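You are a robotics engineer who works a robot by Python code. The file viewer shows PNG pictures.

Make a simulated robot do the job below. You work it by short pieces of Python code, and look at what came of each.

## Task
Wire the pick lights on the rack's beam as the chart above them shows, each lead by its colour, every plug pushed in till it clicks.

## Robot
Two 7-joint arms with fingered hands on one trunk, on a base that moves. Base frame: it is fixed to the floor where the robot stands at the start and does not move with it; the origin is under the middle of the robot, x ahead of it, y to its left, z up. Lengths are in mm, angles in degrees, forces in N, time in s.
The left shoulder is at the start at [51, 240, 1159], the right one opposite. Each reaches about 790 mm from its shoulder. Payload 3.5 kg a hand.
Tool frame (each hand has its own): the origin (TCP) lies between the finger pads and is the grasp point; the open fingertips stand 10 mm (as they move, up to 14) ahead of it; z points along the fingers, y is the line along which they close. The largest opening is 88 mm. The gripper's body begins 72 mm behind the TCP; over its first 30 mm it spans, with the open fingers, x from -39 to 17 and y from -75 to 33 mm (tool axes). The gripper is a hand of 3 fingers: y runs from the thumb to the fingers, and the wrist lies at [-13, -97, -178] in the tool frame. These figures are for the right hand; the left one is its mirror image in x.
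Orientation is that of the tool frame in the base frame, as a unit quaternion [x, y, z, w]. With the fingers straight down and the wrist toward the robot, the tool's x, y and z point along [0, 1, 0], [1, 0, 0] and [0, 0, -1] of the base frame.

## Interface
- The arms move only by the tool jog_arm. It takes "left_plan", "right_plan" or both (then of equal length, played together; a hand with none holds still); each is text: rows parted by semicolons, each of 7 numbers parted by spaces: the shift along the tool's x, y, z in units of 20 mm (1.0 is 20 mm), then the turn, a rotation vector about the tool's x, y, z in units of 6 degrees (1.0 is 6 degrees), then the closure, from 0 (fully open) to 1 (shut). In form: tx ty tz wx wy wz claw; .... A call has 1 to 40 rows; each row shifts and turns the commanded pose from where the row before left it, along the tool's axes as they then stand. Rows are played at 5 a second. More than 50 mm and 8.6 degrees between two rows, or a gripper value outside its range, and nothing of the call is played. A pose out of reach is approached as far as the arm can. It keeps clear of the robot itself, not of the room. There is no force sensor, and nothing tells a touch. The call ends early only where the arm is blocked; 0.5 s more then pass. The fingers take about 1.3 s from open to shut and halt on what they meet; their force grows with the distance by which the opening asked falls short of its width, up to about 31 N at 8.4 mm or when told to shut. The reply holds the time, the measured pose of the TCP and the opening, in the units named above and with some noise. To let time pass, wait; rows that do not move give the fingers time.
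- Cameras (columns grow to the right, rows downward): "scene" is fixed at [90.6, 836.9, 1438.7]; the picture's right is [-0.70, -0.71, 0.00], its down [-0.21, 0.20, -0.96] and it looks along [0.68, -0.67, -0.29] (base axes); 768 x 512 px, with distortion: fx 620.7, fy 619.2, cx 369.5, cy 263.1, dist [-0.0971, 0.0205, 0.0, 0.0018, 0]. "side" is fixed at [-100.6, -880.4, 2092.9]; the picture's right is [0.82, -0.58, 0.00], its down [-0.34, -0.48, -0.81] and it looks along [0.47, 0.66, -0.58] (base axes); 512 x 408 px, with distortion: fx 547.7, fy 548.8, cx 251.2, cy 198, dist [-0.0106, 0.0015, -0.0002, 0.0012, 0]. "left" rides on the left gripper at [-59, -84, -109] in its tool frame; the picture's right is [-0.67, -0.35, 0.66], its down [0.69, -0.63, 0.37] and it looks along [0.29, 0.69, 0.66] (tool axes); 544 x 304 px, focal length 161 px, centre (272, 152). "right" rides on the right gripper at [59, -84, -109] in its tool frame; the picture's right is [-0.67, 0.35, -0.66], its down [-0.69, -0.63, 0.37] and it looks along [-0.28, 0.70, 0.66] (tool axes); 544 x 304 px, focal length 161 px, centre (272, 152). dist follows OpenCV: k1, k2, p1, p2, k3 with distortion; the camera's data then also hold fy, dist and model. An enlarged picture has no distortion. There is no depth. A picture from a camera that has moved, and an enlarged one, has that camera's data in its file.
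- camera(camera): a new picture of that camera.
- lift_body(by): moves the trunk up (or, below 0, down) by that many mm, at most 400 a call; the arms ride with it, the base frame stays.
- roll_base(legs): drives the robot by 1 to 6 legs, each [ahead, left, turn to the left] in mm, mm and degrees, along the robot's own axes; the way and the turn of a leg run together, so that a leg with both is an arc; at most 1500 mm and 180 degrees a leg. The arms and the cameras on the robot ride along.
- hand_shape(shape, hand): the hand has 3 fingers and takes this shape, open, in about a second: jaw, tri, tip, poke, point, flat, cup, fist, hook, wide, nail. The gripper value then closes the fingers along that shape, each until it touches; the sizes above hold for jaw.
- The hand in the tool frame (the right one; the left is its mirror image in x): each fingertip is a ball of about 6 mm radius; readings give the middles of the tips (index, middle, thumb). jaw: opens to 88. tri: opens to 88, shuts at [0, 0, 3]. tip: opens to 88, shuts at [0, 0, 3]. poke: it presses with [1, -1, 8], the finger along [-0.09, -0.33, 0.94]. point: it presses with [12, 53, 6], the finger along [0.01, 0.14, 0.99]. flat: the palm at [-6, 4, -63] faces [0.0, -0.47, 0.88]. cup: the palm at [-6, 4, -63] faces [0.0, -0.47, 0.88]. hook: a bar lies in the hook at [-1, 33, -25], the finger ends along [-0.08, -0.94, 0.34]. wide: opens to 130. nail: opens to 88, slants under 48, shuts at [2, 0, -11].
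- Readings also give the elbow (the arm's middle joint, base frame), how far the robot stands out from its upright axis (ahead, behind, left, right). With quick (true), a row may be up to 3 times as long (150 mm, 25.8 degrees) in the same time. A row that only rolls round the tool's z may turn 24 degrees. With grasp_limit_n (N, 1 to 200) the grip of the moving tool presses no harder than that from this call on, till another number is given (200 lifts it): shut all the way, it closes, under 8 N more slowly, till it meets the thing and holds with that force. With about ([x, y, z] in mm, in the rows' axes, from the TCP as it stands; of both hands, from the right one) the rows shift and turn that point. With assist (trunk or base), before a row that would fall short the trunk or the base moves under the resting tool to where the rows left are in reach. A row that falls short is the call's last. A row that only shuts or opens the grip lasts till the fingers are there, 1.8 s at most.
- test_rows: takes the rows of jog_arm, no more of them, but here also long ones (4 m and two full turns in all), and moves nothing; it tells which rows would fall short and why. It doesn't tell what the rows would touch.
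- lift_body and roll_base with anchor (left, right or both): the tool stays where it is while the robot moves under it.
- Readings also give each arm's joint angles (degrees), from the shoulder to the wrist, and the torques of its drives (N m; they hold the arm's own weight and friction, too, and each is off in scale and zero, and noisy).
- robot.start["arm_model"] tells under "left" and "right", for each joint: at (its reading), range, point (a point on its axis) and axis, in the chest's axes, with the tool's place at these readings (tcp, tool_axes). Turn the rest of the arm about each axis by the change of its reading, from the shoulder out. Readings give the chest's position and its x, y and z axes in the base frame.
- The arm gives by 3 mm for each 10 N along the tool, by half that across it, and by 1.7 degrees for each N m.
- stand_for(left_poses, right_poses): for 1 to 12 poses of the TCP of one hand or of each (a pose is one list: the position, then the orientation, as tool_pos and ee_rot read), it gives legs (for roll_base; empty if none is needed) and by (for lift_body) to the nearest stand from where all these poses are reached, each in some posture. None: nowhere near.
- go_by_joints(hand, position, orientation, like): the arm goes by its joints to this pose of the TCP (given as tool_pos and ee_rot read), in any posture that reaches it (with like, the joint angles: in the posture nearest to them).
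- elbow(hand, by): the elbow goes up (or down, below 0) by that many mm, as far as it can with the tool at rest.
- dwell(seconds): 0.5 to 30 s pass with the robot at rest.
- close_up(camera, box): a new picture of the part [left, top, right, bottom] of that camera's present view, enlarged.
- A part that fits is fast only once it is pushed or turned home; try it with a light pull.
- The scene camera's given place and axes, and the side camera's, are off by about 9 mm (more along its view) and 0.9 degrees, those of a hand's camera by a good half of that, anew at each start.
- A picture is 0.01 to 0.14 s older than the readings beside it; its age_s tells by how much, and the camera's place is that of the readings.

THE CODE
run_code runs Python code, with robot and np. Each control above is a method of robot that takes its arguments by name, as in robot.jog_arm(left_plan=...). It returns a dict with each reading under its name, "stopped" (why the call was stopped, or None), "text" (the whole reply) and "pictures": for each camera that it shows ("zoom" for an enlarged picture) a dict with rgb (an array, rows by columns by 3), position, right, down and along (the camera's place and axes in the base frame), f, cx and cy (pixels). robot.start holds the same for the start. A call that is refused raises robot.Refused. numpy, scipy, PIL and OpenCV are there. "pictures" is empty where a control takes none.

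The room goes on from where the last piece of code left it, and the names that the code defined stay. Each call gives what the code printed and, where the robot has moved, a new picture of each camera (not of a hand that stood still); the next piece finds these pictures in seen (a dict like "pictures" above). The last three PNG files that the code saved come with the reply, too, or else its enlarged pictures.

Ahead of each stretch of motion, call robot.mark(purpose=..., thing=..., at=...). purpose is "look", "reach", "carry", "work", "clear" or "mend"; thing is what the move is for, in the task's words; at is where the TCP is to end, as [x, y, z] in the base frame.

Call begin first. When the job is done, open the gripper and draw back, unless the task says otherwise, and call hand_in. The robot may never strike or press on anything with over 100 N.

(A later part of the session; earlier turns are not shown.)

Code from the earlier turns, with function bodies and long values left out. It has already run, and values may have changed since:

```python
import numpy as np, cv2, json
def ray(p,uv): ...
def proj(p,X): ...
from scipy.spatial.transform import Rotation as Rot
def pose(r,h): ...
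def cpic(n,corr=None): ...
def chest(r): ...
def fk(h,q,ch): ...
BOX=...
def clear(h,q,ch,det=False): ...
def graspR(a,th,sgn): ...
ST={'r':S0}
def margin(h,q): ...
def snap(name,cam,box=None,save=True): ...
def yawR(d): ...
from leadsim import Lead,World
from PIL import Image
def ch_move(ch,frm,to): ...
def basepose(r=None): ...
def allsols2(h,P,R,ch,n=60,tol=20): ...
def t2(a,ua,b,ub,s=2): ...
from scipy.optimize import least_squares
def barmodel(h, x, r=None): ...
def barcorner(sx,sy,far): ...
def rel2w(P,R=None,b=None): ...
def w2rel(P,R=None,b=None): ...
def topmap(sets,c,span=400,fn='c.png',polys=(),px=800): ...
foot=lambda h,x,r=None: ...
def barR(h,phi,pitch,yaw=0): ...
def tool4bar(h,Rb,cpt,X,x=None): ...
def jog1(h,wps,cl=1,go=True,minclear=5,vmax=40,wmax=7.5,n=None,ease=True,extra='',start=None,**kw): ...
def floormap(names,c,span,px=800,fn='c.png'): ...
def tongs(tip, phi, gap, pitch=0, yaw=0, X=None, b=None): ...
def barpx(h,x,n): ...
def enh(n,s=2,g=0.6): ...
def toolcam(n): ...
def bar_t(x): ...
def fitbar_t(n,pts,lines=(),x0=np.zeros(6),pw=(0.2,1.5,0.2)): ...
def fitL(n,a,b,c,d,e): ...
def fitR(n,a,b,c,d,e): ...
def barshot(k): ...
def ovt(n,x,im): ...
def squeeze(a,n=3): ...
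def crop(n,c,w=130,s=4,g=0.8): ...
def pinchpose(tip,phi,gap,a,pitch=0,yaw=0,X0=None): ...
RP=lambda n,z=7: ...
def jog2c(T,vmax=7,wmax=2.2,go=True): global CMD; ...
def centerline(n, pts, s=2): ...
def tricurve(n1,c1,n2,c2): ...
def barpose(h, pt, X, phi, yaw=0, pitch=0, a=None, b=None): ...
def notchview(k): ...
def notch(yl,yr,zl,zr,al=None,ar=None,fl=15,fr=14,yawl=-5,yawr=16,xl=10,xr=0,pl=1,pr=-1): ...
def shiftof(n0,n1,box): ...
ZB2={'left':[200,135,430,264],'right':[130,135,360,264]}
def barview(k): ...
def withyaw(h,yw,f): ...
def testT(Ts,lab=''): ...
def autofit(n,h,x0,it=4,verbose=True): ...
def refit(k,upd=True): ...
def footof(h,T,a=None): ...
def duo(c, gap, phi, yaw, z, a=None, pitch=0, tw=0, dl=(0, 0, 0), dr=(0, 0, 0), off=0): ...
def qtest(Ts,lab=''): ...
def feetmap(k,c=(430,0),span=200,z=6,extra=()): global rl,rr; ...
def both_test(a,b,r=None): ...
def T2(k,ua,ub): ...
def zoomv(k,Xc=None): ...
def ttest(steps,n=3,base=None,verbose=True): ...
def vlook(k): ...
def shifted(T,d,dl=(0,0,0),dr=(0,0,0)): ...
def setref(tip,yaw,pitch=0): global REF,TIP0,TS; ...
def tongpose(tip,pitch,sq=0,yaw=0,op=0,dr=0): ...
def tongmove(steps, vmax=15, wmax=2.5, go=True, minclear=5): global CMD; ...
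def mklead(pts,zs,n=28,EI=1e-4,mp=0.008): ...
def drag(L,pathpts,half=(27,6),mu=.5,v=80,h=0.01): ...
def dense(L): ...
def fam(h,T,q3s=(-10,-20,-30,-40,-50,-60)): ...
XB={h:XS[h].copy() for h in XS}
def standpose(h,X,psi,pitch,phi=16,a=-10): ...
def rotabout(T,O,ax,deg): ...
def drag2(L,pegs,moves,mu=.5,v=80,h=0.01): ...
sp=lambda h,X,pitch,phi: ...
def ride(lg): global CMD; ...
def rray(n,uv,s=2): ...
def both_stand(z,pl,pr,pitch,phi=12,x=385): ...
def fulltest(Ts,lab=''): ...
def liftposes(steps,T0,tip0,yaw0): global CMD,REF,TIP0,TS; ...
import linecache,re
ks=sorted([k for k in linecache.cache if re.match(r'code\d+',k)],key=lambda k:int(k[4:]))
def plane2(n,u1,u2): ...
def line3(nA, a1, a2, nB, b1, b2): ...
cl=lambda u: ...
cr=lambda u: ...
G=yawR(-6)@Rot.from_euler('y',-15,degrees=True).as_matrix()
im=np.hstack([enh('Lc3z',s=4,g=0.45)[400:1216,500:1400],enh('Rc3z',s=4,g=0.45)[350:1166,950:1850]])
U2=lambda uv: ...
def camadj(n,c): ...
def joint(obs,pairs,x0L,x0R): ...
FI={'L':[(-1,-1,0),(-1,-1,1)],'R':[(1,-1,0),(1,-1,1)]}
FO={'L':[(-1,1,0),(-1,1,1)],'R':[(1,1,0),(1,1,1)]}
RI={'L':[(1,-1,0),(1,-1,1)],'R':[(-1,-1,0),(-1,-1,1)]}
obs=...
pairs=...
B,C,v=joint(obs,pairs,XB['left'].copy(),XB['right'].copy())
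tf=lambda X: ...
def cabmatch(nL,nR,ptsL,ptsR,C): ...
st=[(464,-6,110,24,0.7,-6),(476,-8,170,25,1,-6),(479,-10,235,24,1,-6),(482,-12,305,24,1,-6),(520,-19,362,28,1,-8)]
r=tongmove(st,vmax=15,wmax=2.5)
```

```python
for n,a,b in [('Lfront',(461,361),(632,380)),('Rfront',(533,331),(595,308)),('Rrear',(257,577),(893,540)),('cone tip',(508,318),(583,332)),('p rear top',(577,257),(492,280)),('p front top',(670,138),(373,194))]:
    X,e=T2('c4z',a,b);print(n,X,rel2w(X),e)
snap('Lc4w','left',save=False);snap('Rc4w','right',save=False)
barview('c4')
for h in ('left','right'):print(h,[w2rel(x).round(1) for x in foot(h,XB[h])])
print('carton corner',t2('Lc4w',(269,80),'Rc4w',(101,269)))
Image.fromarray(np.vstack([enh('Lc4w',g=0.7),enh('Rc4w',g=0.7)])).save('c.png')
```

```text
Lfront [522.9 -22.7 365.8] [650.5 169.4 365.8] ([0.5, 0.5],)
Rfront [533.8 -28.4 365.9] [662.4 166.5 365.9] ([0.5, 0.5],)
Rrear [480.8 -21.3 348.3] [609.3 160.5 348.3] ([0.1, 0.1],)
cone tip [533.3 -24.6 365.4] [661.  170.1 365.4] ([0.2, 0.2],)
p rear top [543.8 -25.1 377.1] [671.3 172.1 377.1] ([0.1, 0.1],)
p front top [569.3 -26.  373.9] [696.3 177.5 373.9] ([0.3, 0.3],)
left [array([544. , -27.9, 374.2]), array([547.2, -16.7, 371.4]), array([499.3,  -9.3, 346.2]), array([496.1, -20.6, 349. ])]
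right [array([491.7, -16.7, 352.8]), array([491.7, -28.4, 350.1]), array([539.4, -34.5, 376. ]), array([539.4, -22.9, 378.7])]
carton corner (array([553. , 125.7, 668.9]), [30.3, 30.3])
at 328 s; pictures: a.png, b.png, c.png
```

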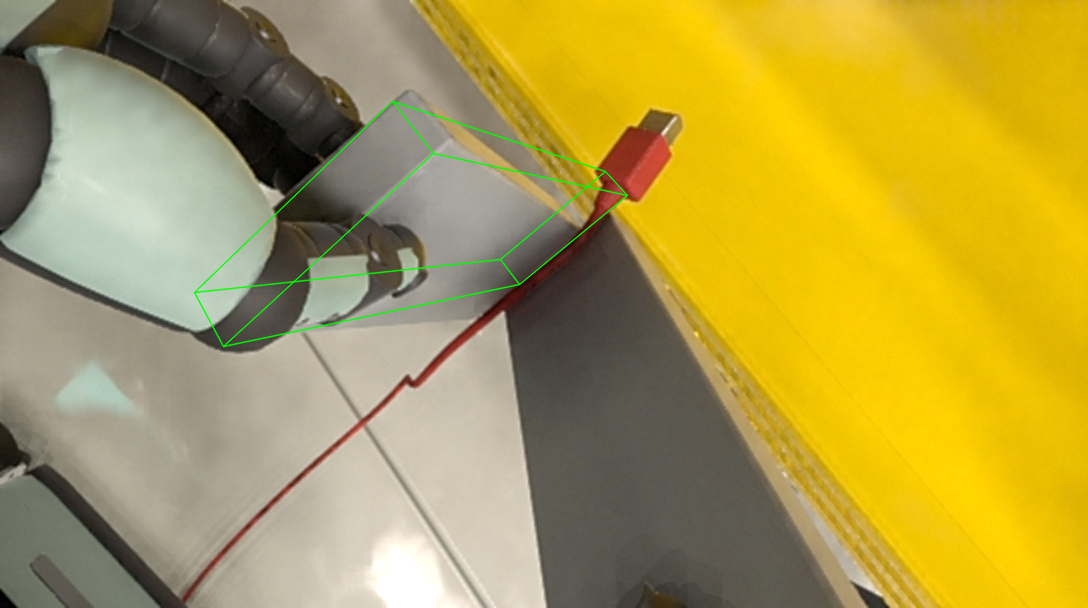

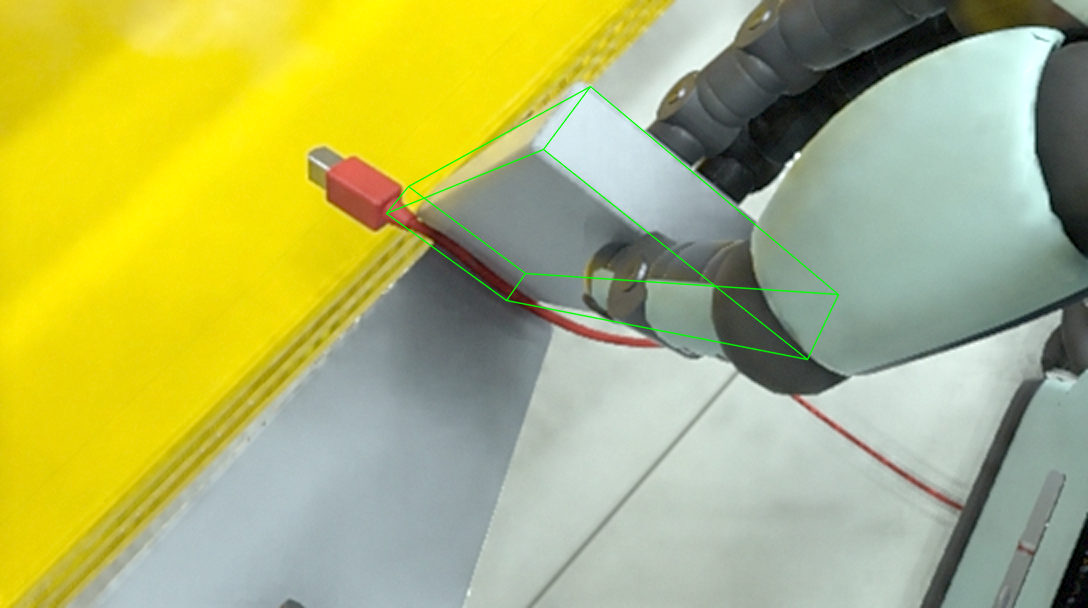

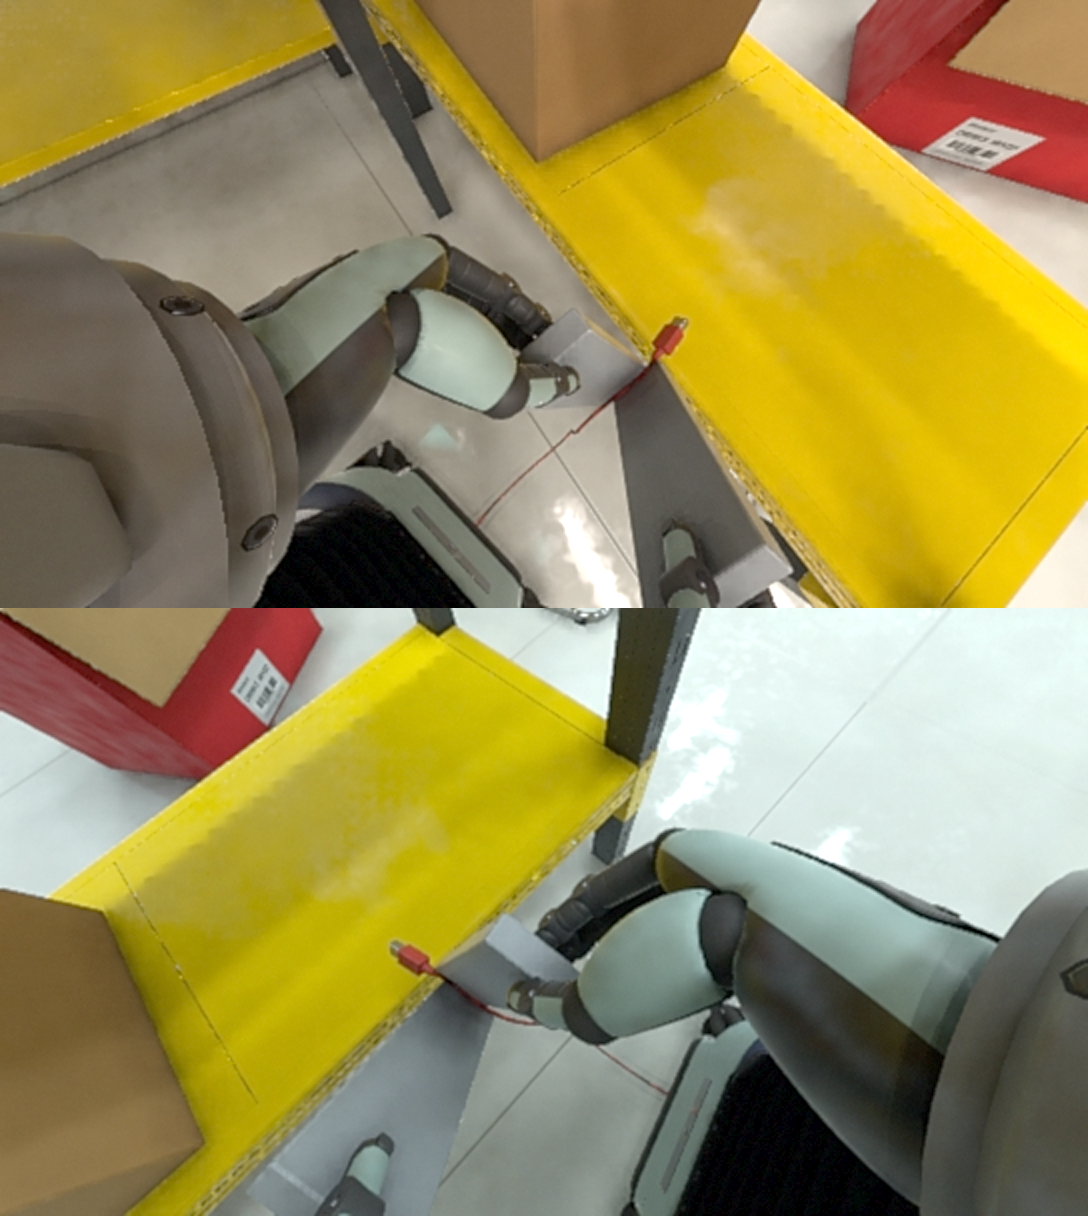

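```python
print('carton corner',t2('Lc4w',(538,160),'Rc4w',(203,535)),t2('Lc4w',(729,64),'Rc4w',(106,303)))
r=ST['r'];ch=chest(r);print([w2rel(p).round() for p in fk('right',np.array(r['right_joint angles']),ch)[2]])
print(r['text'][-1500:])
```

```text
carton corner (array([738.2, 467.9, 286.3]), [1.0, 1.0]) (array([1081.1,  443.6,  291.9]), [4.1, 4.1])
[array([ 158., -173.,  869.]), array([ 165., -240.,  866.]), array([ 156., -257.,  778.]), array([ 152., -276.,  566.]), array([ 209., -200.,  582.]), array([310., -59., 669.]), array([339., -67., 623.])]
time: 327.3
left_tool_pos: [570.4, 212.6, 505.3]
left_ee_rot: [0.027, 0.928, -0.269, 0.255]
left_opening: 9.5
left_shape: jaw
left_fingertips: [[-4.9, 10.4, 2.9], [8.9, 9.8, 2.9], [-0.5, -13.6, 2.3]]
left_joint angles: [29.0, 14.9, -39.7, 128.6, 124.2, 121.4, -93.3]
left_joint torques: [2.98, -0.12, 0.86, 4.03, -0.06, -0.26, 0.08]
left_elbow: [248.1, 385.5, 567.4]
right_tool_pos: [573.3, 111.0, 505.3]
right_ee_rot: [0.912, 0.107, 0.258, -0.3]
right_opening: 11.1
right_shape: jaw
right_fingertips: [[4.6, 10.0, 3.4], [-9.1, 11.0, 3.1], [-0.2, -11.8, 1.7]]
right_joint angles: [24.2, 12.7, -45.3, 129.3, 106.7, 126.9, -79.5]
right_joint torques: [4.13, -1.77, -0.54, 3.92, -0.2, -0.53, 0.04]
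right_elbow: [352.7, -167.5, 565.4]
left joints allow a turn about the tool's z of: [360.0, -130.0]
right joints allow a turn about the tool's z of: [30.0, -270.0]
trunk travel left (down, up): [-3.0, 451.0]
robot x, y, heading: [137.8, 64.0, 14.1]
stands out: [473.0, 251.0, 359.0, 351.0]
chest position: [260.1, 94.1, 887.1]
chest axes: [[0.8352, 0.206, -0.5099], [-0.2395, 0.9709, 0.0], [0.495, 0.1221, 0.8602]]
at 328 s; pictures: none, as the robot has not moved
```

```python
r=ST['r'];ch0=chest(r);b0=basepose()
for xp in (900,950,1000,1050):
  for h,s in (('right',1),('left',-1)):
    for bs in ((260,150+s*200,0),(280,150+s*170,s*25)):
        c=ch_move(ch0,b0,bs);out=[]
        for th in (20,35,50):
            for sg in (1,-1):
                R=graspR((1,0,0),th,sg);P=np.array([xp,150,305.])
                S=[q for q in allsols2(h,P,R,c,10) if q[1]>-5 and q[0]<110]
                if S:
                    q=max(S,key=lambda q:min(margin(h,q),clear(h,q,c)+20));out.append('th%d sg%d m%d c%s %s'%(th,sg,margin(h,q),clear(h,q,c,True),q.round().astype(int)))
        print(xp,h,bs,*out,sep='\n     ')
```

```text
900
     right
     (260, 350, 0)
     th20 sg1 m36 c(23, 5, 'shelf') [ 64  34 -53  39 -76  44  48]
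     th20 sg-1 m27 c(31, 19, 'low') [ 61   4 -17  37 124  84 -65]
     th35 sg1 m47 c(26, 19, 'low') [  51   30  -27   49  107  -39 -121]
     th35 sg-1 m31 c(23, 19, 'low') [ 56   8 -31  43 123  81 -45]
     th50 sg1 m48 c(3, 15, 'low') [ 58  39 -68  51  15  23 -36]
     th50 sg-1 m35 c(12, 19, 'low') [  74   15 -105   38   38  -85 -131]
900
     right
     (280, 320, 25)
     th20 sg1 m51 c(33, 19, 'low') [ 22  28  18  68  91 -65 -95]
     th20 sg-1 m32 c(30, 19, 'low') [ 31  10  10  75 117  92 -79]
     th35 sg1 m37 c(26, 19, 'low') [  16   46  -14   72  126  -24 -132]
     th35 sg-1 m28 c(23, 19, 'low') [ 33  37 -35  76 136 100 -37]
     th50 sg1 m67 c(2, 15, 'low') [ 18  51 -31  70  21  23 -50]
     th50 sg-1 m43 c(12, 19, 'low') [ 25  20 -16  70 109  85 -27]
900
     left
     (260, -50, 0)
     th20 sg1 m16 c(30, 19, 'low') [ 60  -2   4  38 -28 -79 155]
     th20 sg-1 m37 c(33, 19, 'low') [  57   25  -16   40   95  -59 -102]
     th35 sg1 m31 c(23, 19, 'low') [ 58  13 -43  44 132  85 -41]
     th35 sg-1 m48 c(26, 19, 'low') [ 49  28 -22  50 -99  41  39]
     th50 sg1 m36 c(12, 19, 'low') [  73   16  -99   39   34  -86 -132]
     th50 sg-1 m49 c(2, 15, 'low') [ 53  37 -54  51 -12  21 -19]
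900
     left
     (280, -20, -25)
     th20 sg1 m6 c(2, 4, 'shelf') [  36   40  -35   76   36 -105 -166]
     th20 sg-1 m50 c(33, 19, 'low') [  20   34    9   68 -114   58   53]
     th35 sg1 m19 c(-4, 4, 'shelf') [ 38  43 -48  77 145 102 -29]
     th35 sg-1 m60 c(26, 19, 'low') [ 15  38  -1  72 -87  34  40]
     th50 sg1 m6 c(12, 19, 'low') [  24   13   -4   70  -33  -78 -166]
     th50 sg-1 m26 c(2, 15, 'low') [  25    3   51   71   91  -68 -143]
950
     right
     (260, 350, 0)
     th50 sg1 m21 c(2, 15, 'low') [  74   28 -111   23   47   43  -39]
950
     right
     (280, 320, 25)
     th20 sg1 m49 c(32, 4, 'shelf') [  35   27   28   54   86  -73 -100]
     th20 sg-1 m37 c(31, 19, 'low') [ 39  14  10  63 122  89 -76]
     th35 sg1 m58 c(26, 19, 'low') [ 24  40  -3  60 -83  38  35]
     th35 sg-1 m24 c(10, 4, 'shelf') [ 39  35 -32  66 140  93 -38]
     th50 sg1 m57 c(2, 15, 'low') [ 22  42 -14  59 -32  27 -11]
     th50 sg-1 m22 c(-17, 4, 'shelf') [ 46  40 -58  61 141  95  -9]
950
     left
     (260, -50, 0)
     th35 sg-1 m15 c(17, 5, 'shelf') [  66   17   12   18   88  -53 -138]
     th50 sg-1 m23 c(3, 15, 'low') [ 69  30 -85  26  21  37 -32]
950
     left
     (280, -20, -25)
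     th20 sg1 m25 c(31, 19, 'low') [ 43   3  32  64 109  79 -83]
     th20 sg-1 m52 c(20, 4, 'shelf') [  31   36   11   55   99  -62 -100]
     th35 sg1 m38 c(23, 19, 'low') [ 34  23 -10  66 126  87 -49]
     th35 sg-1 m43 c(26, 19, 'low') [  27   23   28   61 -120   59   30]
     th50 sg1 m44 c(12, 19, 'low') [ 34  28 -25  61 120  86 -22]
     th50 sg-1 m26 c(2, 15, 'low') [  41    5   71   61   79  -78 -146]
1000
     right
     (260, 350, 0)
1000
     right
     (280, 320, 25)
     th20 sg1 m2 c(-32, 4, 'shelf') [  54   27   57   31 -162   79   22]
     th20 sg-1 m29 c(11, 4, 'shelf') [ 55   7  41  47 -37 -71 140]
     th35 sg1 m41 c(0, 4, 'shelf') [  36   37    4   44  115  -48 -129]
     th35 sg-1 m35 c(23, 19, 'low') [ 44  12  17  51 112  69 -54]
     th50 sg1 m42 c(2, 15, 'low') [  35   24   30   44 -100   53    0]
     th50 sg-1 m44 c(12, 19, 'low') [ 42  21 -10  47 114  72 -23]
1000
     left
     (260, -50, 0)
1000
     left
     (280, -20, -25)
     th20 sg1 m26 c(8, 4, 'shelf') [ 58   4  54  48 -48 -65 135]
     th20 sg-1 m29 c(-28, 4, 'shelf') [  49   31   37   32   80  -74 -110]
     th35 sg1 m26 c(23, 19, 'low') [ 49   3  40  52  98  58 -58]
     th35 sg-1 m39 c(1, 4, 'shelf') [  53   16   78   45   58  -81 -131]
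     th50 sg1 m18 c(12, 19, 'low') [ 56  -5  69  48  55  35 -19]
     th50 sg-1 m42 c(2, 15, 'low') [ 33  30  16  45 -81  45   1]
1050
     right
     (260, 350, 0)
1050
     right
     (280, 320, 25)
     th35 sg-1 m23 c(-28, 4, 'shelf') [ 59  19  17  26 112  60 -43]
     th50 sg-1 m11 c(-31, 4, 'shelf') [  62   15   39   14  -86  -50 -161]
1050
     left
     (260, -50, 0)
1050
     left
     (280, -20, -25)
     th35 sg1 m6 c(-24, 4, 'shelf') [ 59  15  33  28 -51 -57 165]
     th50 sg1 m16 c(-23, 4, 'shelf') [ 59  16  25  19  83  53 -11]
at 328 s; pictures: none, as the robot has not moved
```

```python
st=[(610,-42,366,33,1,-11),(700,-66,356,38,1,-14),(800,-92,345,41,1,-14)]
ttest(st,n=3)
ttest([(610,-42,366,33,1,-11),(700,-66,356,38,1,-14),(800,-92,345,41,1,-14),(802,-92,322,37,1,-14),(802,-92,315,37,-3,-14,75)],n=2)
print(BOX['shelf'])
```

```text
(800, -92, 345, 41, 1, -14) OK
    [610. -42. 366.  33.   1. -11.] True [ 37.  12. -33. 115. 136. 105. -90.] [ 33.  13. -38. 119. 117. 117. -72.] (62, 15, 'shelf') (68, 15, 'shelf')
    [700. -66. 356.  38.   1. -14.] True [ 46.   9. -27.  97. 147.  85. -86.] [ 40.  13. -32. 104. 125. 102. -61.] (40, 15, 'shelf') (46, 15, 'shelf')
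    [800. -92. 345.  41.   1. -14.] True [ 60.   4. -21.  70. 154.  66. -80.] [ 51.  14. -26.  85. 136.  85. -54.] (40, 12, 'shelf') (51, 12, 'shelf')
(802, -92, 315, 37, -3, -14, 75) OK
    [610. -42. 366.  33.   1. -11.] True [ 37.  12. -33. 115. 136. 105. -90.] [ 33.  13. -38. 119. 117. 117. -72.] (62, 15, 'shelf') (68, 15, 'shelf')
    [700. -66. 356.  38.   1. -14.] True [ 46.   9. -27.  97. 147.  85. -86.] [ 40.  13. -32. 104. 125. 102. -61.] (40, 15, 'shelf') (46, 15, 'shelf')
    [800. -92. 345.  41.   1. -14.] True [ 60.   4. -21.  70. 154.  66. -80.] [ 51.  14. -26.  85. 136.  85. -54.] (40, 12, 'shelf') (51, 12, 'shelf')
    [802. -92. 322.  37.   1. -14.] True [ 65.   3. -20.  61. 157.  65. -81.] [ 53.  13. -24.  79. 140.  83. -56.] (46, 12, 'shelf') (56, 12, 'shelf')
    [802. -92. 315.  37.  -3. -14.] True [ 64.   6. -19.  61. 155.  66. -80.] [ 51.  16. -24.  81. 139.  86. -57.] (52, 12, 'shelf') (62, 12, 'shelf')
([694, -200, 699], [1150, 900, 753])
at 328 s; pictures: scene, side
```

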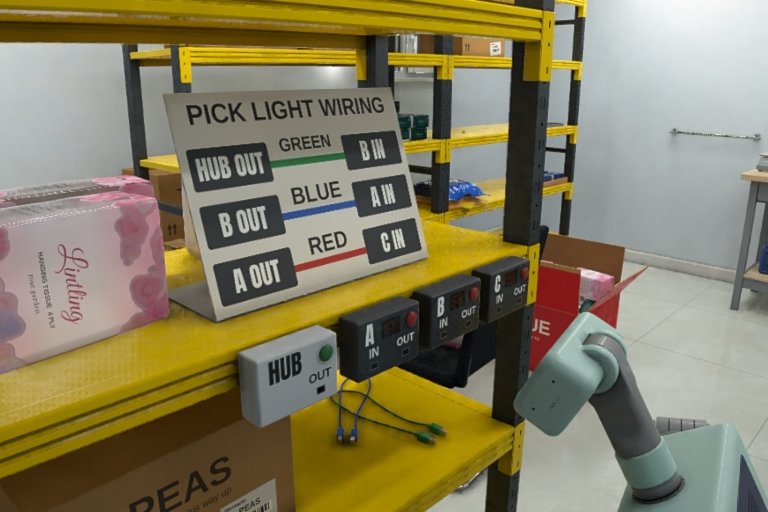

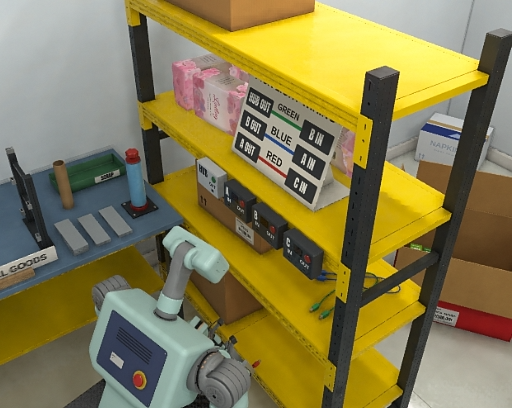

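```python
st=[(610,-42,366,32,1.2,-11),(700,-66,359,38,1.4,-14),(800,-92,352,41,1.5,-14)]
robot.mark(purpose='mend',thing='red lead: lay it on the bottom shelf',at=[float(v) for v in tongpose(st[-1][:3],*st[-1][3:])['left'][0]])
r=tongmove(st,vmax=14,wmax=2.5)
if r:
    O,Gb=barmodel('left',XB['left']);zoomv('c5',O+Gb@np.array([0,-6,160]))
```

```text
23 rows; room (33, 12, 'shelf', 'L', 22) hand-hand 31 margin 10 qL [ 60.   4. -20.  71. 154.  67. -82.] qR [ 50.  14. -25.  86. 136.  85. -56.]
t 334.0 stopped None | left [833.1 214.8 472.5] open 8.4 q [60.3, 5.1, -22.3, 72.3, 154.8, 68.9, -80.7] elbow [415.4, 341.1, 614.4] clear (30, 12, 'shelf')
t 334.0 stopped None | right [826.6 118.1 475.3] open 11.1 q [48.9, 14.0, -24.6, 89.9, 135.0, 87.7, -57.6] elbow [484.6, -123.1, 591.9] clear (38, 12, 'shelf')
   err left [ 0.3 -5.5 -2.1] [-0.2  0.6 -0.4] [[-5.7, 8.8, 3.8], [10.2, 10.0, 2.8], [-0.2, -12.5, 1.6]]
   err right [-4.1 -4.9  4.1] [ 0.3 -0.  -0. ] [[5.9, 9.8, 4.1], [-8.8, 11.7, 3.3], [1.2, -10.9, 2.4]]
at 334 s; pictures: scene, right, left, side, a.png, b.png
```

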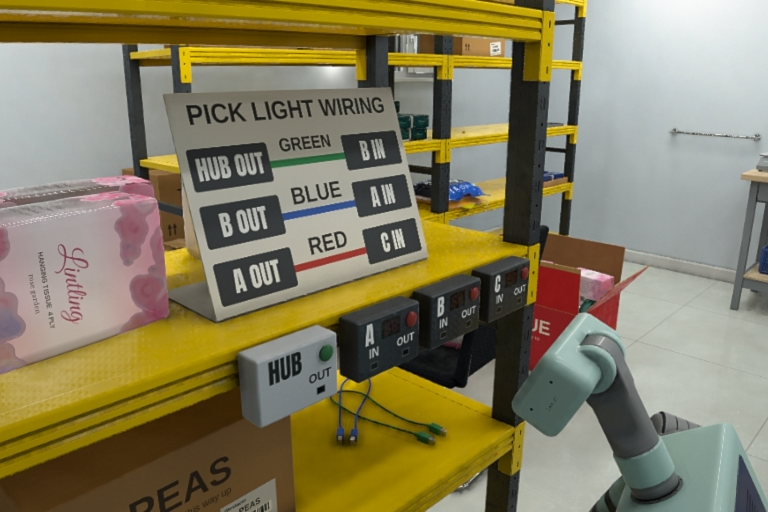

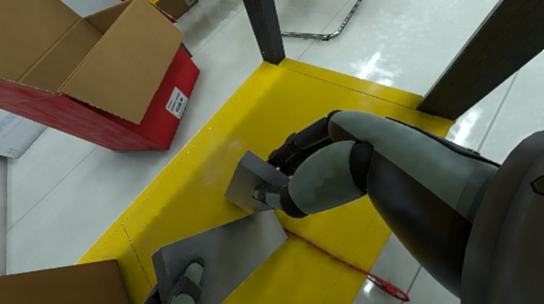

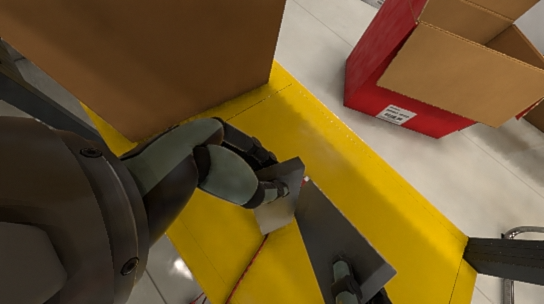

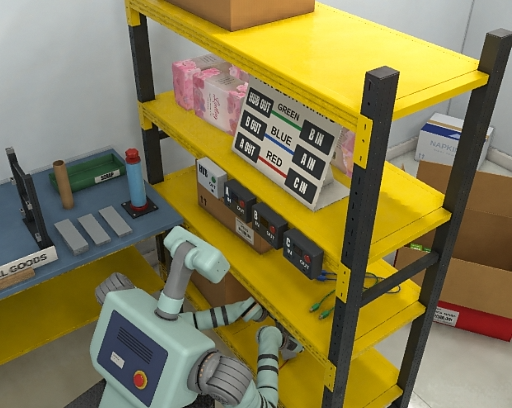

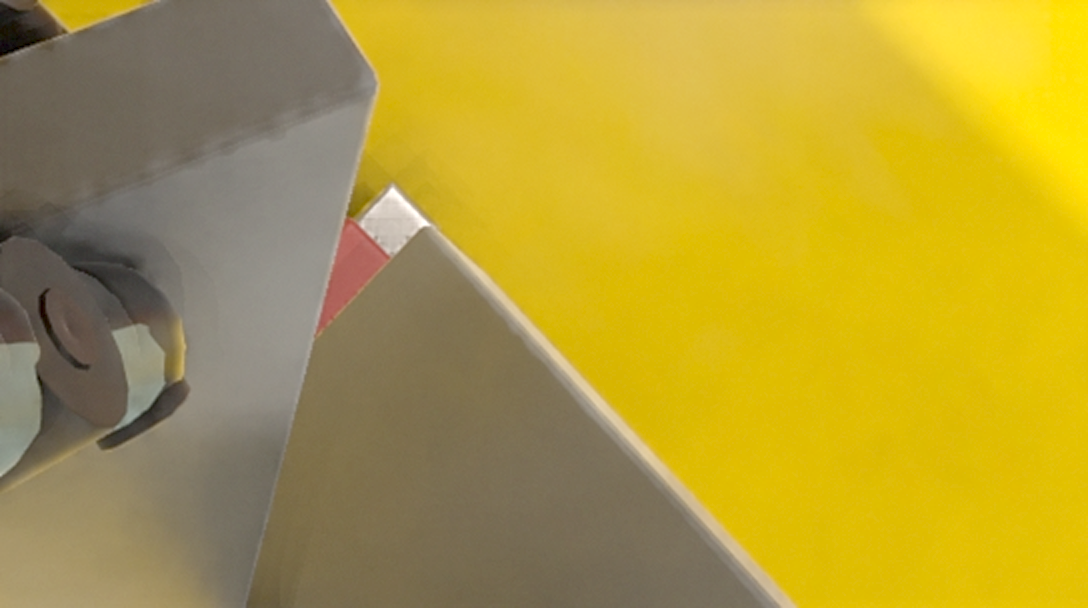

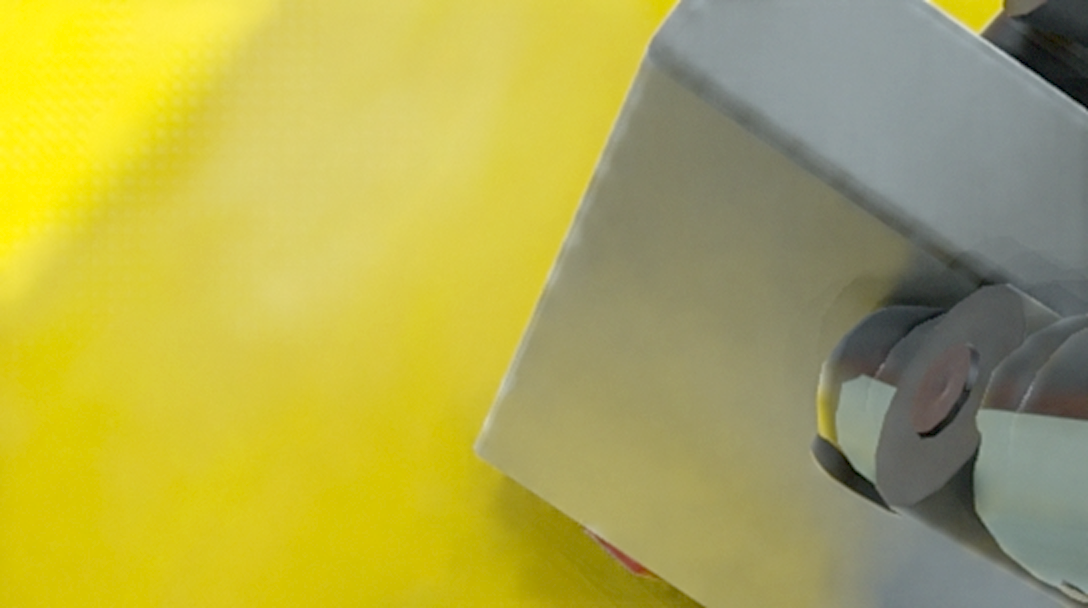

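```python
snap('Lc5w','left',save=False);snap('Rc5w','right',save=False)
Image.fromarray(np.vstack([enh('Lc5w',g=0.7),enh('Rc5w',g=0.7)])).save('c.png')
barview('c5');print(ZB2)
```

```text
{'left': [200, 135, 430, 264], 'right': [130, 135, 360, 264]}
at 334 s; pictures: c.png, a.png, b.png
```

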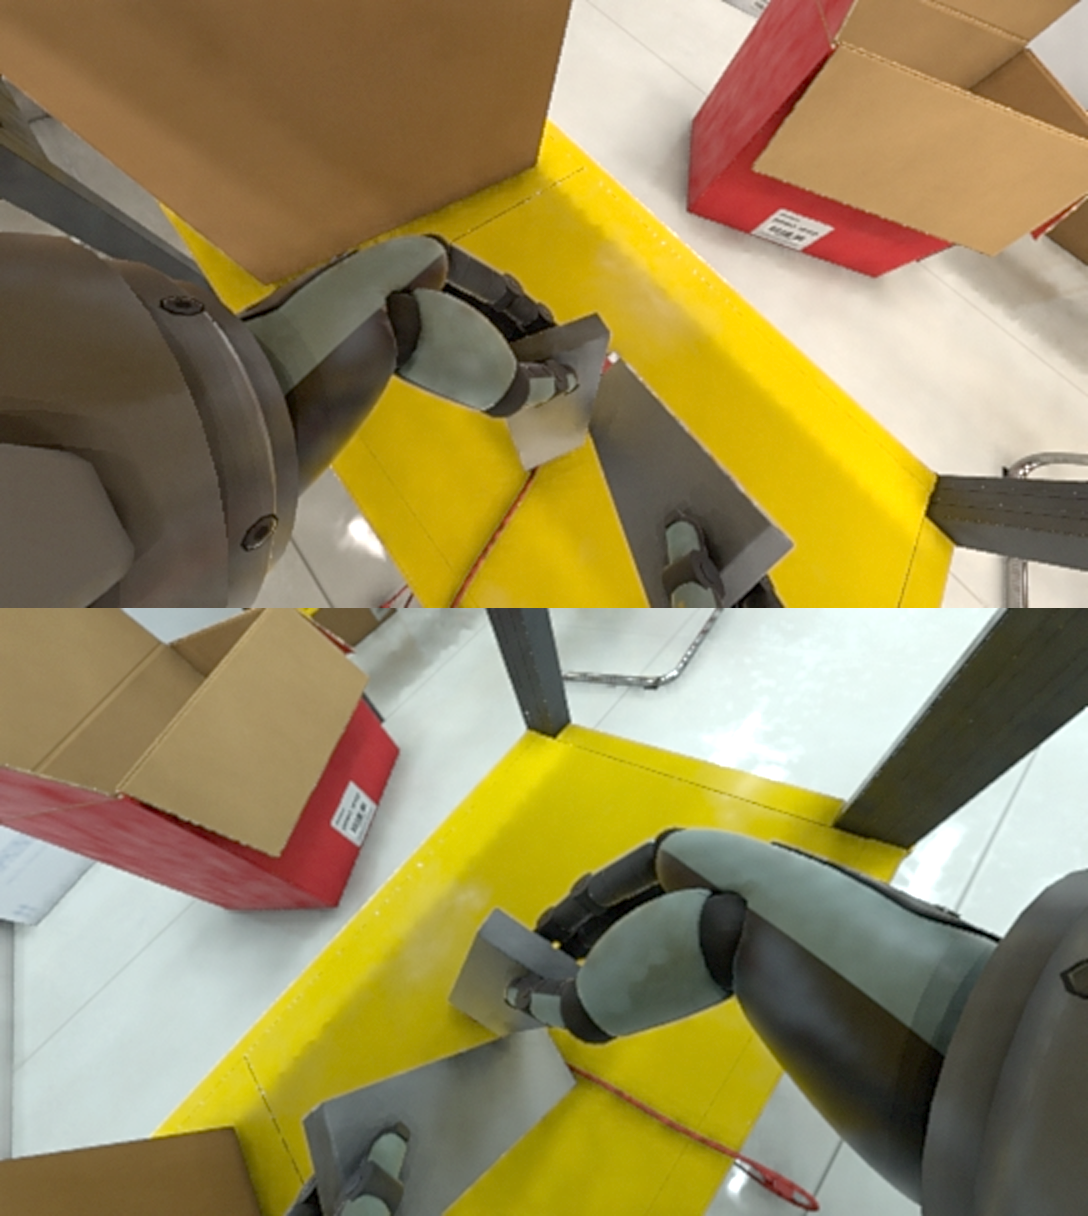

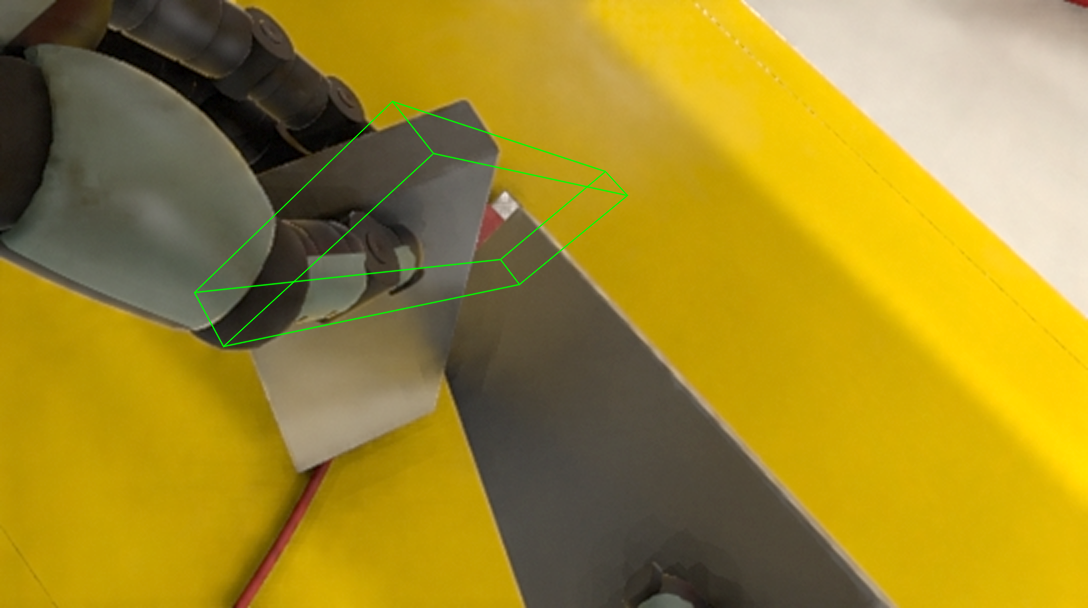

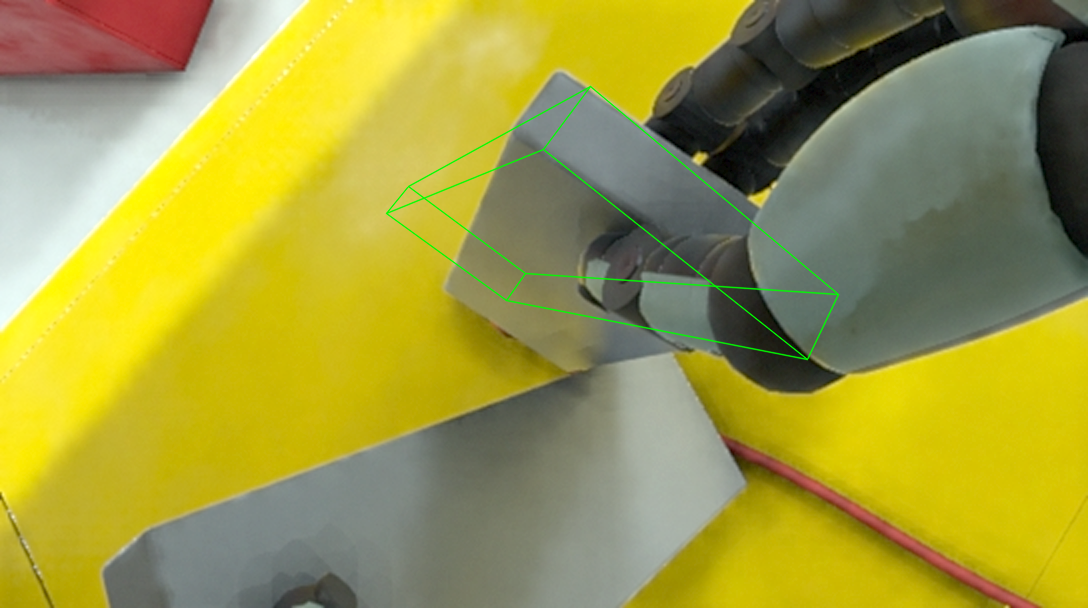

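```python
obs=[('Lc5','L',FO['L'][:1],(466,98)),('Lc5','L',FI['L'][:1],(499,152)),('Lc5','L',FI['L'][1:],(435,412)),('Lc5','L',RI['L'][1:],(297,473)),('Lc5','L',RI['L'],(253,352)),
('Rc5','L',FI['L'][1:],(674,351)),('Rc5','L',RI['L'][1:],(747,485)),('Rc5','L',FI['L'][:1],(150,529)),('Rc5','L',FO['L'][:1],(103,568)),('Rc5','L',RI['L'],(622,608)),
('Rc5','R',FO['R'][:1],(558,69)),('Rc5','R',FI['R'][:1],(513,131)),('Rc5','R',FI['R'][1:],(444,288)),('Rc5','R',[FI['R'][1],RI['R'][1]],(560,368)),
('Lc5','R',FI['R'][1:],(518,208)),('Lc5','R',RI['R'],(447,378)),('Lc5','R',RI['R'],(524,608)),('Lc5','R',FO['R'],(895,608))]
pairs=[('Lc5w',(538,166),'Rc5w',(235,519)),('Lc5w',(879,277),'Rc5w',(338,298)),('Lc5w',(927,515),'Rc5w',(556,130))]
x0L=np.array([0,-1,2,-10,35,0.]);x0R=np.array([2,-2,0,-10,-20,0.])
B,C,v=joint(obs,pairs,x0L,x0R)
for b in 'LR':
    O,Gb=B[b];print(b,[ (O+Gb@barcorner(sx,sy,1)).round(1) for sx in (1,-1) for sy in (1,-1)])
def t3(n1,u1,n2,u2,C):
    o1,d1=ray(C(n1),U2(u1));o2,d2=ray(C(n2),U2(u2));A=np.stack([d1,-d2],1);s_=np.linalg.lstsq(A,o2-o1,rcond=None)[0];a=o1+d1*s_[0];b=o2+d2*s_[1];return ((a+b)/2).round(1),round(np.linalg.norm(a-b),1)
for p in pairs:print(t3(*p,C))
for e,X in cabmatch('Lc5','Rc5',[(322,468),(300,515),(270,562),(243,603)],[(725,442),(800,480),(900,540),(1020,605)],C):print(X.round(1),round(e,2))
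def onz(n,u,z,C=None):
    o,d=ray((C or cpic)(n),U2(u));return (o+d*(z-o[2])/d[2]).round(1)
for z in (300,310):print(z,onz('Lc5z',(393,185),z,C),onz('Lc5z',(352,218),z+3,C),onz('Rc5z',(640,572),z,C),onz('Rc5w',(737,545),z,C),onz('Rc5w',(815,598),z,C))
```

```text
[  3.3  -0.6   1.9  -9.1  39.3   2.    2.5  -1.9   0.4 -15.8 -16.5   0.5  -0.6   1.1  -2.9   0.5   0.    0.4] res [  3.    0.5   0.7  -4.7  -3.    0.3  -0.2  -0.6  -0.2  -4.   -6.6   2.9  -0.1  -0.4   3.1   3.3   0.    0.1  -0.3   0.8  -0.2  -2.1   0.2   1.5   0.6   2.9  -1.1   0.5  -0.    0.5  -1.  -96.9   0.7
   1.3   0.1  -0.    0.2   0.    0.2  -0.3   0.6  -1.4   0.7   0.1   0.6]
L [array([812.4, 176.4, 307.3]), array([808. , 165.7, 310.6]), array([863.2, 157.4, 314.2]), array([858.7, 146.8, 317.5])]
R [array([929.4, 169.6, 353.1]), array([926.8, 181. , 356. ]), array([882.3, 166. , 325.6]), array([879.7, 177.4, 328.6])]
(array([1068.8,  437.7,  299.6]), np.float64(0.4))
(array([906.6, 152.2, 532.7]), np.float64(38.8))
(array([1124. , -190.1,  276.1]), np.float64(0.3))
[816.5 159.5 304.4] 0.04
[800.  154.6 310.5] 0.09
[782.9 151.  310.4] 0.03
[768.6 148.3 310.5] 0.08
300 [956.9 185.7 300. ] [944.6 186.6 303. ] [921.3 189.2 300. ] [695.9 128.6 300. ] [649.1 123.6 300. ]
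310 [951.5 186.3 310. ] [939.4 187.2 313. ] [916.5 187.  310. ] [698.5 128.4 310. ] [653.2 123.6 310. ]
at 334 s; pictures: none, as the robot has not moved
```

```python
snap('Rtail','right',[345,255,435,304],save=False);snap('Ltail','left',[170,255,260,304],save=False)
Image.fromarray(np.vstack([enh('Rtail',g=0.7),enh('Ltail',g=0.7)])).save('c.png')
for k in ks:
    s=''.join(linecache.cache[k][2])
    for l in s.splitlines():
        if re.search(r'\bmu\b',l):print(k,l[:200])
```

```text
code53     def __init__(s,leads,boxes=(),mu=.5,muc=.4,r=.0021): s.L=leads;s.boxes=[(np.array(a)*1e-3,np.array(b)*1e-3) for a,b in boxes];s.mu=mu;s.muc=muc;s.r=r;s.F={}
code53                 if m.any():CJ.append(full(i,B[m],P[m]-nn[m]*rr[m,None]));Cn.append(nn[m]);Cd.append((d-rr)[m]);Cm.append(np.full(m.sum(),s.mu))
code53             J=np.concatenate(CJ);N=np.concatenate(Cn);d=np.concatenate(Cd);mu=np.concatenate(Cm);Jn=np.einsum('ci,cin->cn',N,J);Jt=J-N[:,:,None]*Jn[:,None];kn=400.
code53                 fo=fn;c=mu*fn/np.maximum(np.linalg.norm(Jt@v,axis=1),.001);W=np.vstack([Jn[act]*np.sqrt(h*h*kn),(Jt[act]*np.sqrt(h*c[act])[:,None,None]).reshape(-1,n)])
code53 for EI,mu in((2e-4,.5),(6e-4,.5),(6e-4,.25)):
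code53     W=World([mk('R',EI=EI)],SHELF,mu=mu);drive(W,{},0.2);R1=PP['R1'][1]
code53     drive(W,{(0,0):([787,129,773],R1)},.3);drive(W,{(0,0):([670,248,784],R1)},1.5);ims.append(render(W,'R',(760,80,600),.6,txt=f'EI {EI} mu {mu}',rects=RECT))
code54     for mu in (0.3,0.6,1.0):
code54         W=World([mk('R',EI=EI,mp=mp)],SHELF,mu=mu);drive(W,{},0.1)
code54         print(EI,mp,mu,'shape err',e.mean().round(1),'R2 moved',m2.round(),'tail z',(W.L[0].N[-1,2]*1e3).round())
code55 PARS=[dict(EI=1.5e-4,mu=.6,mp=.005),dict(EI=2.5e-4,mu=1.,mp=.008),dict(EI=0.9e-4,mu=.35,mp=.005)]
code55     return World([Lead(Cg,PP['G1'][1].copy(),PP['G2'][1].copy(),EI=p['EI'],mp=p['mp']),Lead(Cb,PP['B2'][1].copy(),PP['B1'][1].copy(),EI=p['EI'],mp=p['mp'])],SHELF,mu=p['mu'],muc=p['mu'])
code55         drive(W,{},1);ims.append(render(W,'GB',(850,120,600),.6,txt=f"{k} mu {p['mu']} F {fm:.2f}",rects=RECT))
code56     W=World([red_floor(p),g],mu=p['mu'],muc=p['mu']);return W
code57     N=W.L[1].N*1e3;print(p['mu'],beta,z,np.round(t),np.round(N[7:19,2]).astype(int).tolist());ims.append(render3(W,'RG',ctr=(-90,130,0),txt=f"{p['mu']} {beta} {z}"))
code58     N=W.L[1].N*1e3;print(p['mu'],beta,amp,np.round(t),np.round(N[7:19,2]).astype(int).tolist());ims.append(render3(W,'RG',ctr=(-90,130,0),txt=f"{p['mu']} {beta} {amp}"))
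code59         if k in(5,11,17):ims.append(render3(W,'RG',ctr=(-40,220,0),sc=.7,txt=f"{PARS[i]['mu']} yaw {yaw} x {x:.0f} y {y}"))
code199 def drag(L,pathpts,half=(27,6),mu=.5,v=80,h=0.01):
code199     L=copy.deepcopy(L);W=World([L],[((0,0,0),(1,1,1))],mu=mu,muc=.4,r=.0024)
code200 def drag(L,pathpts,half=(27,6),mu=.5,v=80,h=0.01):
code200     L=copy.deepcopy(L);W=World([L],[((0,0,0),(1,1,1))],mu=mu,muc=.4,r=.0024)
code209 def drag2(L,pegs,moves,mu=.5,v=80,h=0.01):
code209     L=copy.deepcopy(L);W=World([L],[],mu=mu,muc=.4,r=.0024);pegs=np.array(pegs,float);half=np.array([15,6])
at 334 s; pictures: c.png
```

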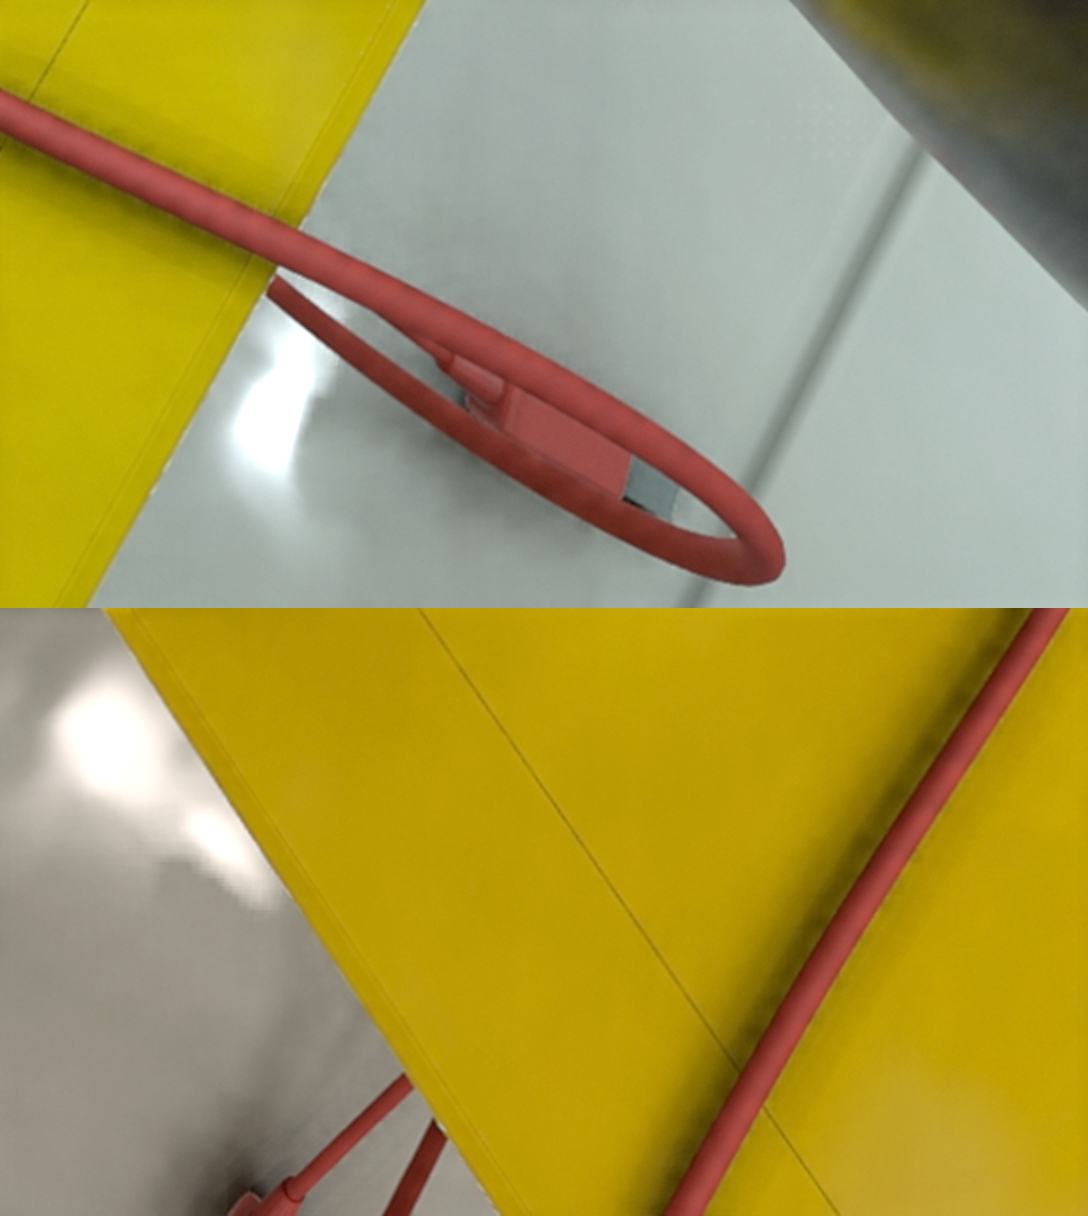

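```python
import copy,time
t0=time.time()
for EI,mp in ((1e-4,.005),(2e-4,.008)):
    L=mklead([(905-580*t,0) for t in np.linspace(0,1,6)],[309]*6,n=28,EI=EI,mp=mp)
    W=World([L],[((694,-300,250),(1150,300,302))],mu=.6,muc=.4,r=.0024);P0=L.N[0].copy();R0=L.R[0].copy()
    L.hold={0:(P0,R0)}
    for i in range(200):W.step()
    print('bulge',(694-L.N[:,0].min()*1e3).round(),'tail',(L.N[-1]*1e3).round(),'arch',(L.N[:,2].max()*1e3).round())
    for mu in (.25,.3,.35,.4,.5):
        W2=copy.deepcopy(W);W2.mu=mu;W2.L[0].hold={}
        for i in range(120):W2.step()
        print(EI,mp,mu,((W2.L[0].N[0]-P0)*1e3).round(1))
print(time.time()-t0)
```

```text
len 579.9999999999991
bulge 111.0 tail [583.   0.   7.] arch 309.0
0.0001 0.005 0.25 [-7.1 -0.   0.5]
0.0001 0.005 0.3 [-6.8 -0.   0.5]
0.0001 0.005 0.35 [-6.5 -0.   0.5]
0.0001 0.005 0.4 [-6.2  0.   0.5]
0.0001 0.005 0.5 [-5.7  0.   0.5]
len 579.9999999999991
bulge 152.0 tail [542.  -0.   7.] arch 310.0
0.0002 0.008 0.25 [-7.1 -0.   0.4]
0.0002 0.008 0.3 [-6.8 -0.   0.4]
0.0002 0.008 0.35 [-6.5 -0.   0.4]
0.0002 0.008 0.4 [-6.2 -0.   0.4]
0.0002 0.008 0.5 [-5.6 -0.   0.4]
6.165518283843994
at 334 s; pictures: none, as the robot has not moved
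```

```python
for EI,mp in ((1.5e-5,.004),(4e-5,.004),(4e-5,.008)):
    L=mklead([(905-560*t,0) for t in np.linspace(0,1,6)],[309]*6,n=28,EI=EI,mp=mp)
    W=World([L],[((694,-300,250),(1150,300,302))],mu=.3,muc=.4,r=.0024);P0=L.N[0].copy();R0=L.R[0].copy()
    L.hold={0:(P0+[-.06,0,0],R0)};L.p0=L.p0+[-.06,0,0];L.upd()
    for i in range(200):W.step()
    for i in range(100):L.hold={0:(P0+[-.06*(1-(i+1)/100),0,0],R0)};W.step()
    for i in range(50):W.step()
    print('bulge',(694-L.N[:,0].min()*1e3).round(),'tail',(L.N[-1]*1e3).round(),'arch',(L.N[:,2].max()*1e3).round())
    for mu in (.25,.3,.4,.5):
        W2=copy.deepcopy(W);W2.mu=mu;W2.L[0].hold={}
        for i in range(150):W2.step()
        print(EI,mp,mu,((W2.L[0].N[0]-P0)*1e3).round(1))
print(onz('Rtail',(560,435),10),onz('Rtail',(680,490),6),onz('Rtail',(447,358),8),onz('Ltail',(292,1190-608),8))
```

```text
len 560.0000000000011
bulge 29.0 tail [770.   0.   7.] arch 309.0
1.5e-05 0.004 0.25 [-8.3  0.   0.5]
1.5e-05 0.004 0.3 [-7.8  0.   0.5]
1.5e-05 0.004 0.4 [-7.   0.   0.5]
1.5e-05 0.004 0.5 [-6.3  0.   0.5]
len 560.0000000000011
bulge 18.0 tail [713.  -0.   7.] arch 309.0
4e-05 0.004 0.25 [-8.4 -0.   0.5]
4e-05 0.004 0.3 [-8.  -0.   0.5]
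4e-05 0.004 0.4 [-7.3 -0.   0.5]
4e-05 0.004 0.5 [-6.7 -0.   0.5]
len 560.0000000000011
bulge 18.0 tail [714.   0.   7.] arch 309.0
4e-05 0.008 0.25 [-7.6  0.   0.5]
4e-05 0.008 0.3 [-7.1  0.   0.5]
4e-05 0.008 0.4 [-6.2  0.   0.5]
4e-05 0.008 0.5 [-5.5  0.   0.5]
[561.2 131.3  10. ] [539.3 124.5   6. ] [582.4 133.9   8. ] [584.7 132.5   8. ]
at 334 s; pictures: none, as the robot has not moved
```

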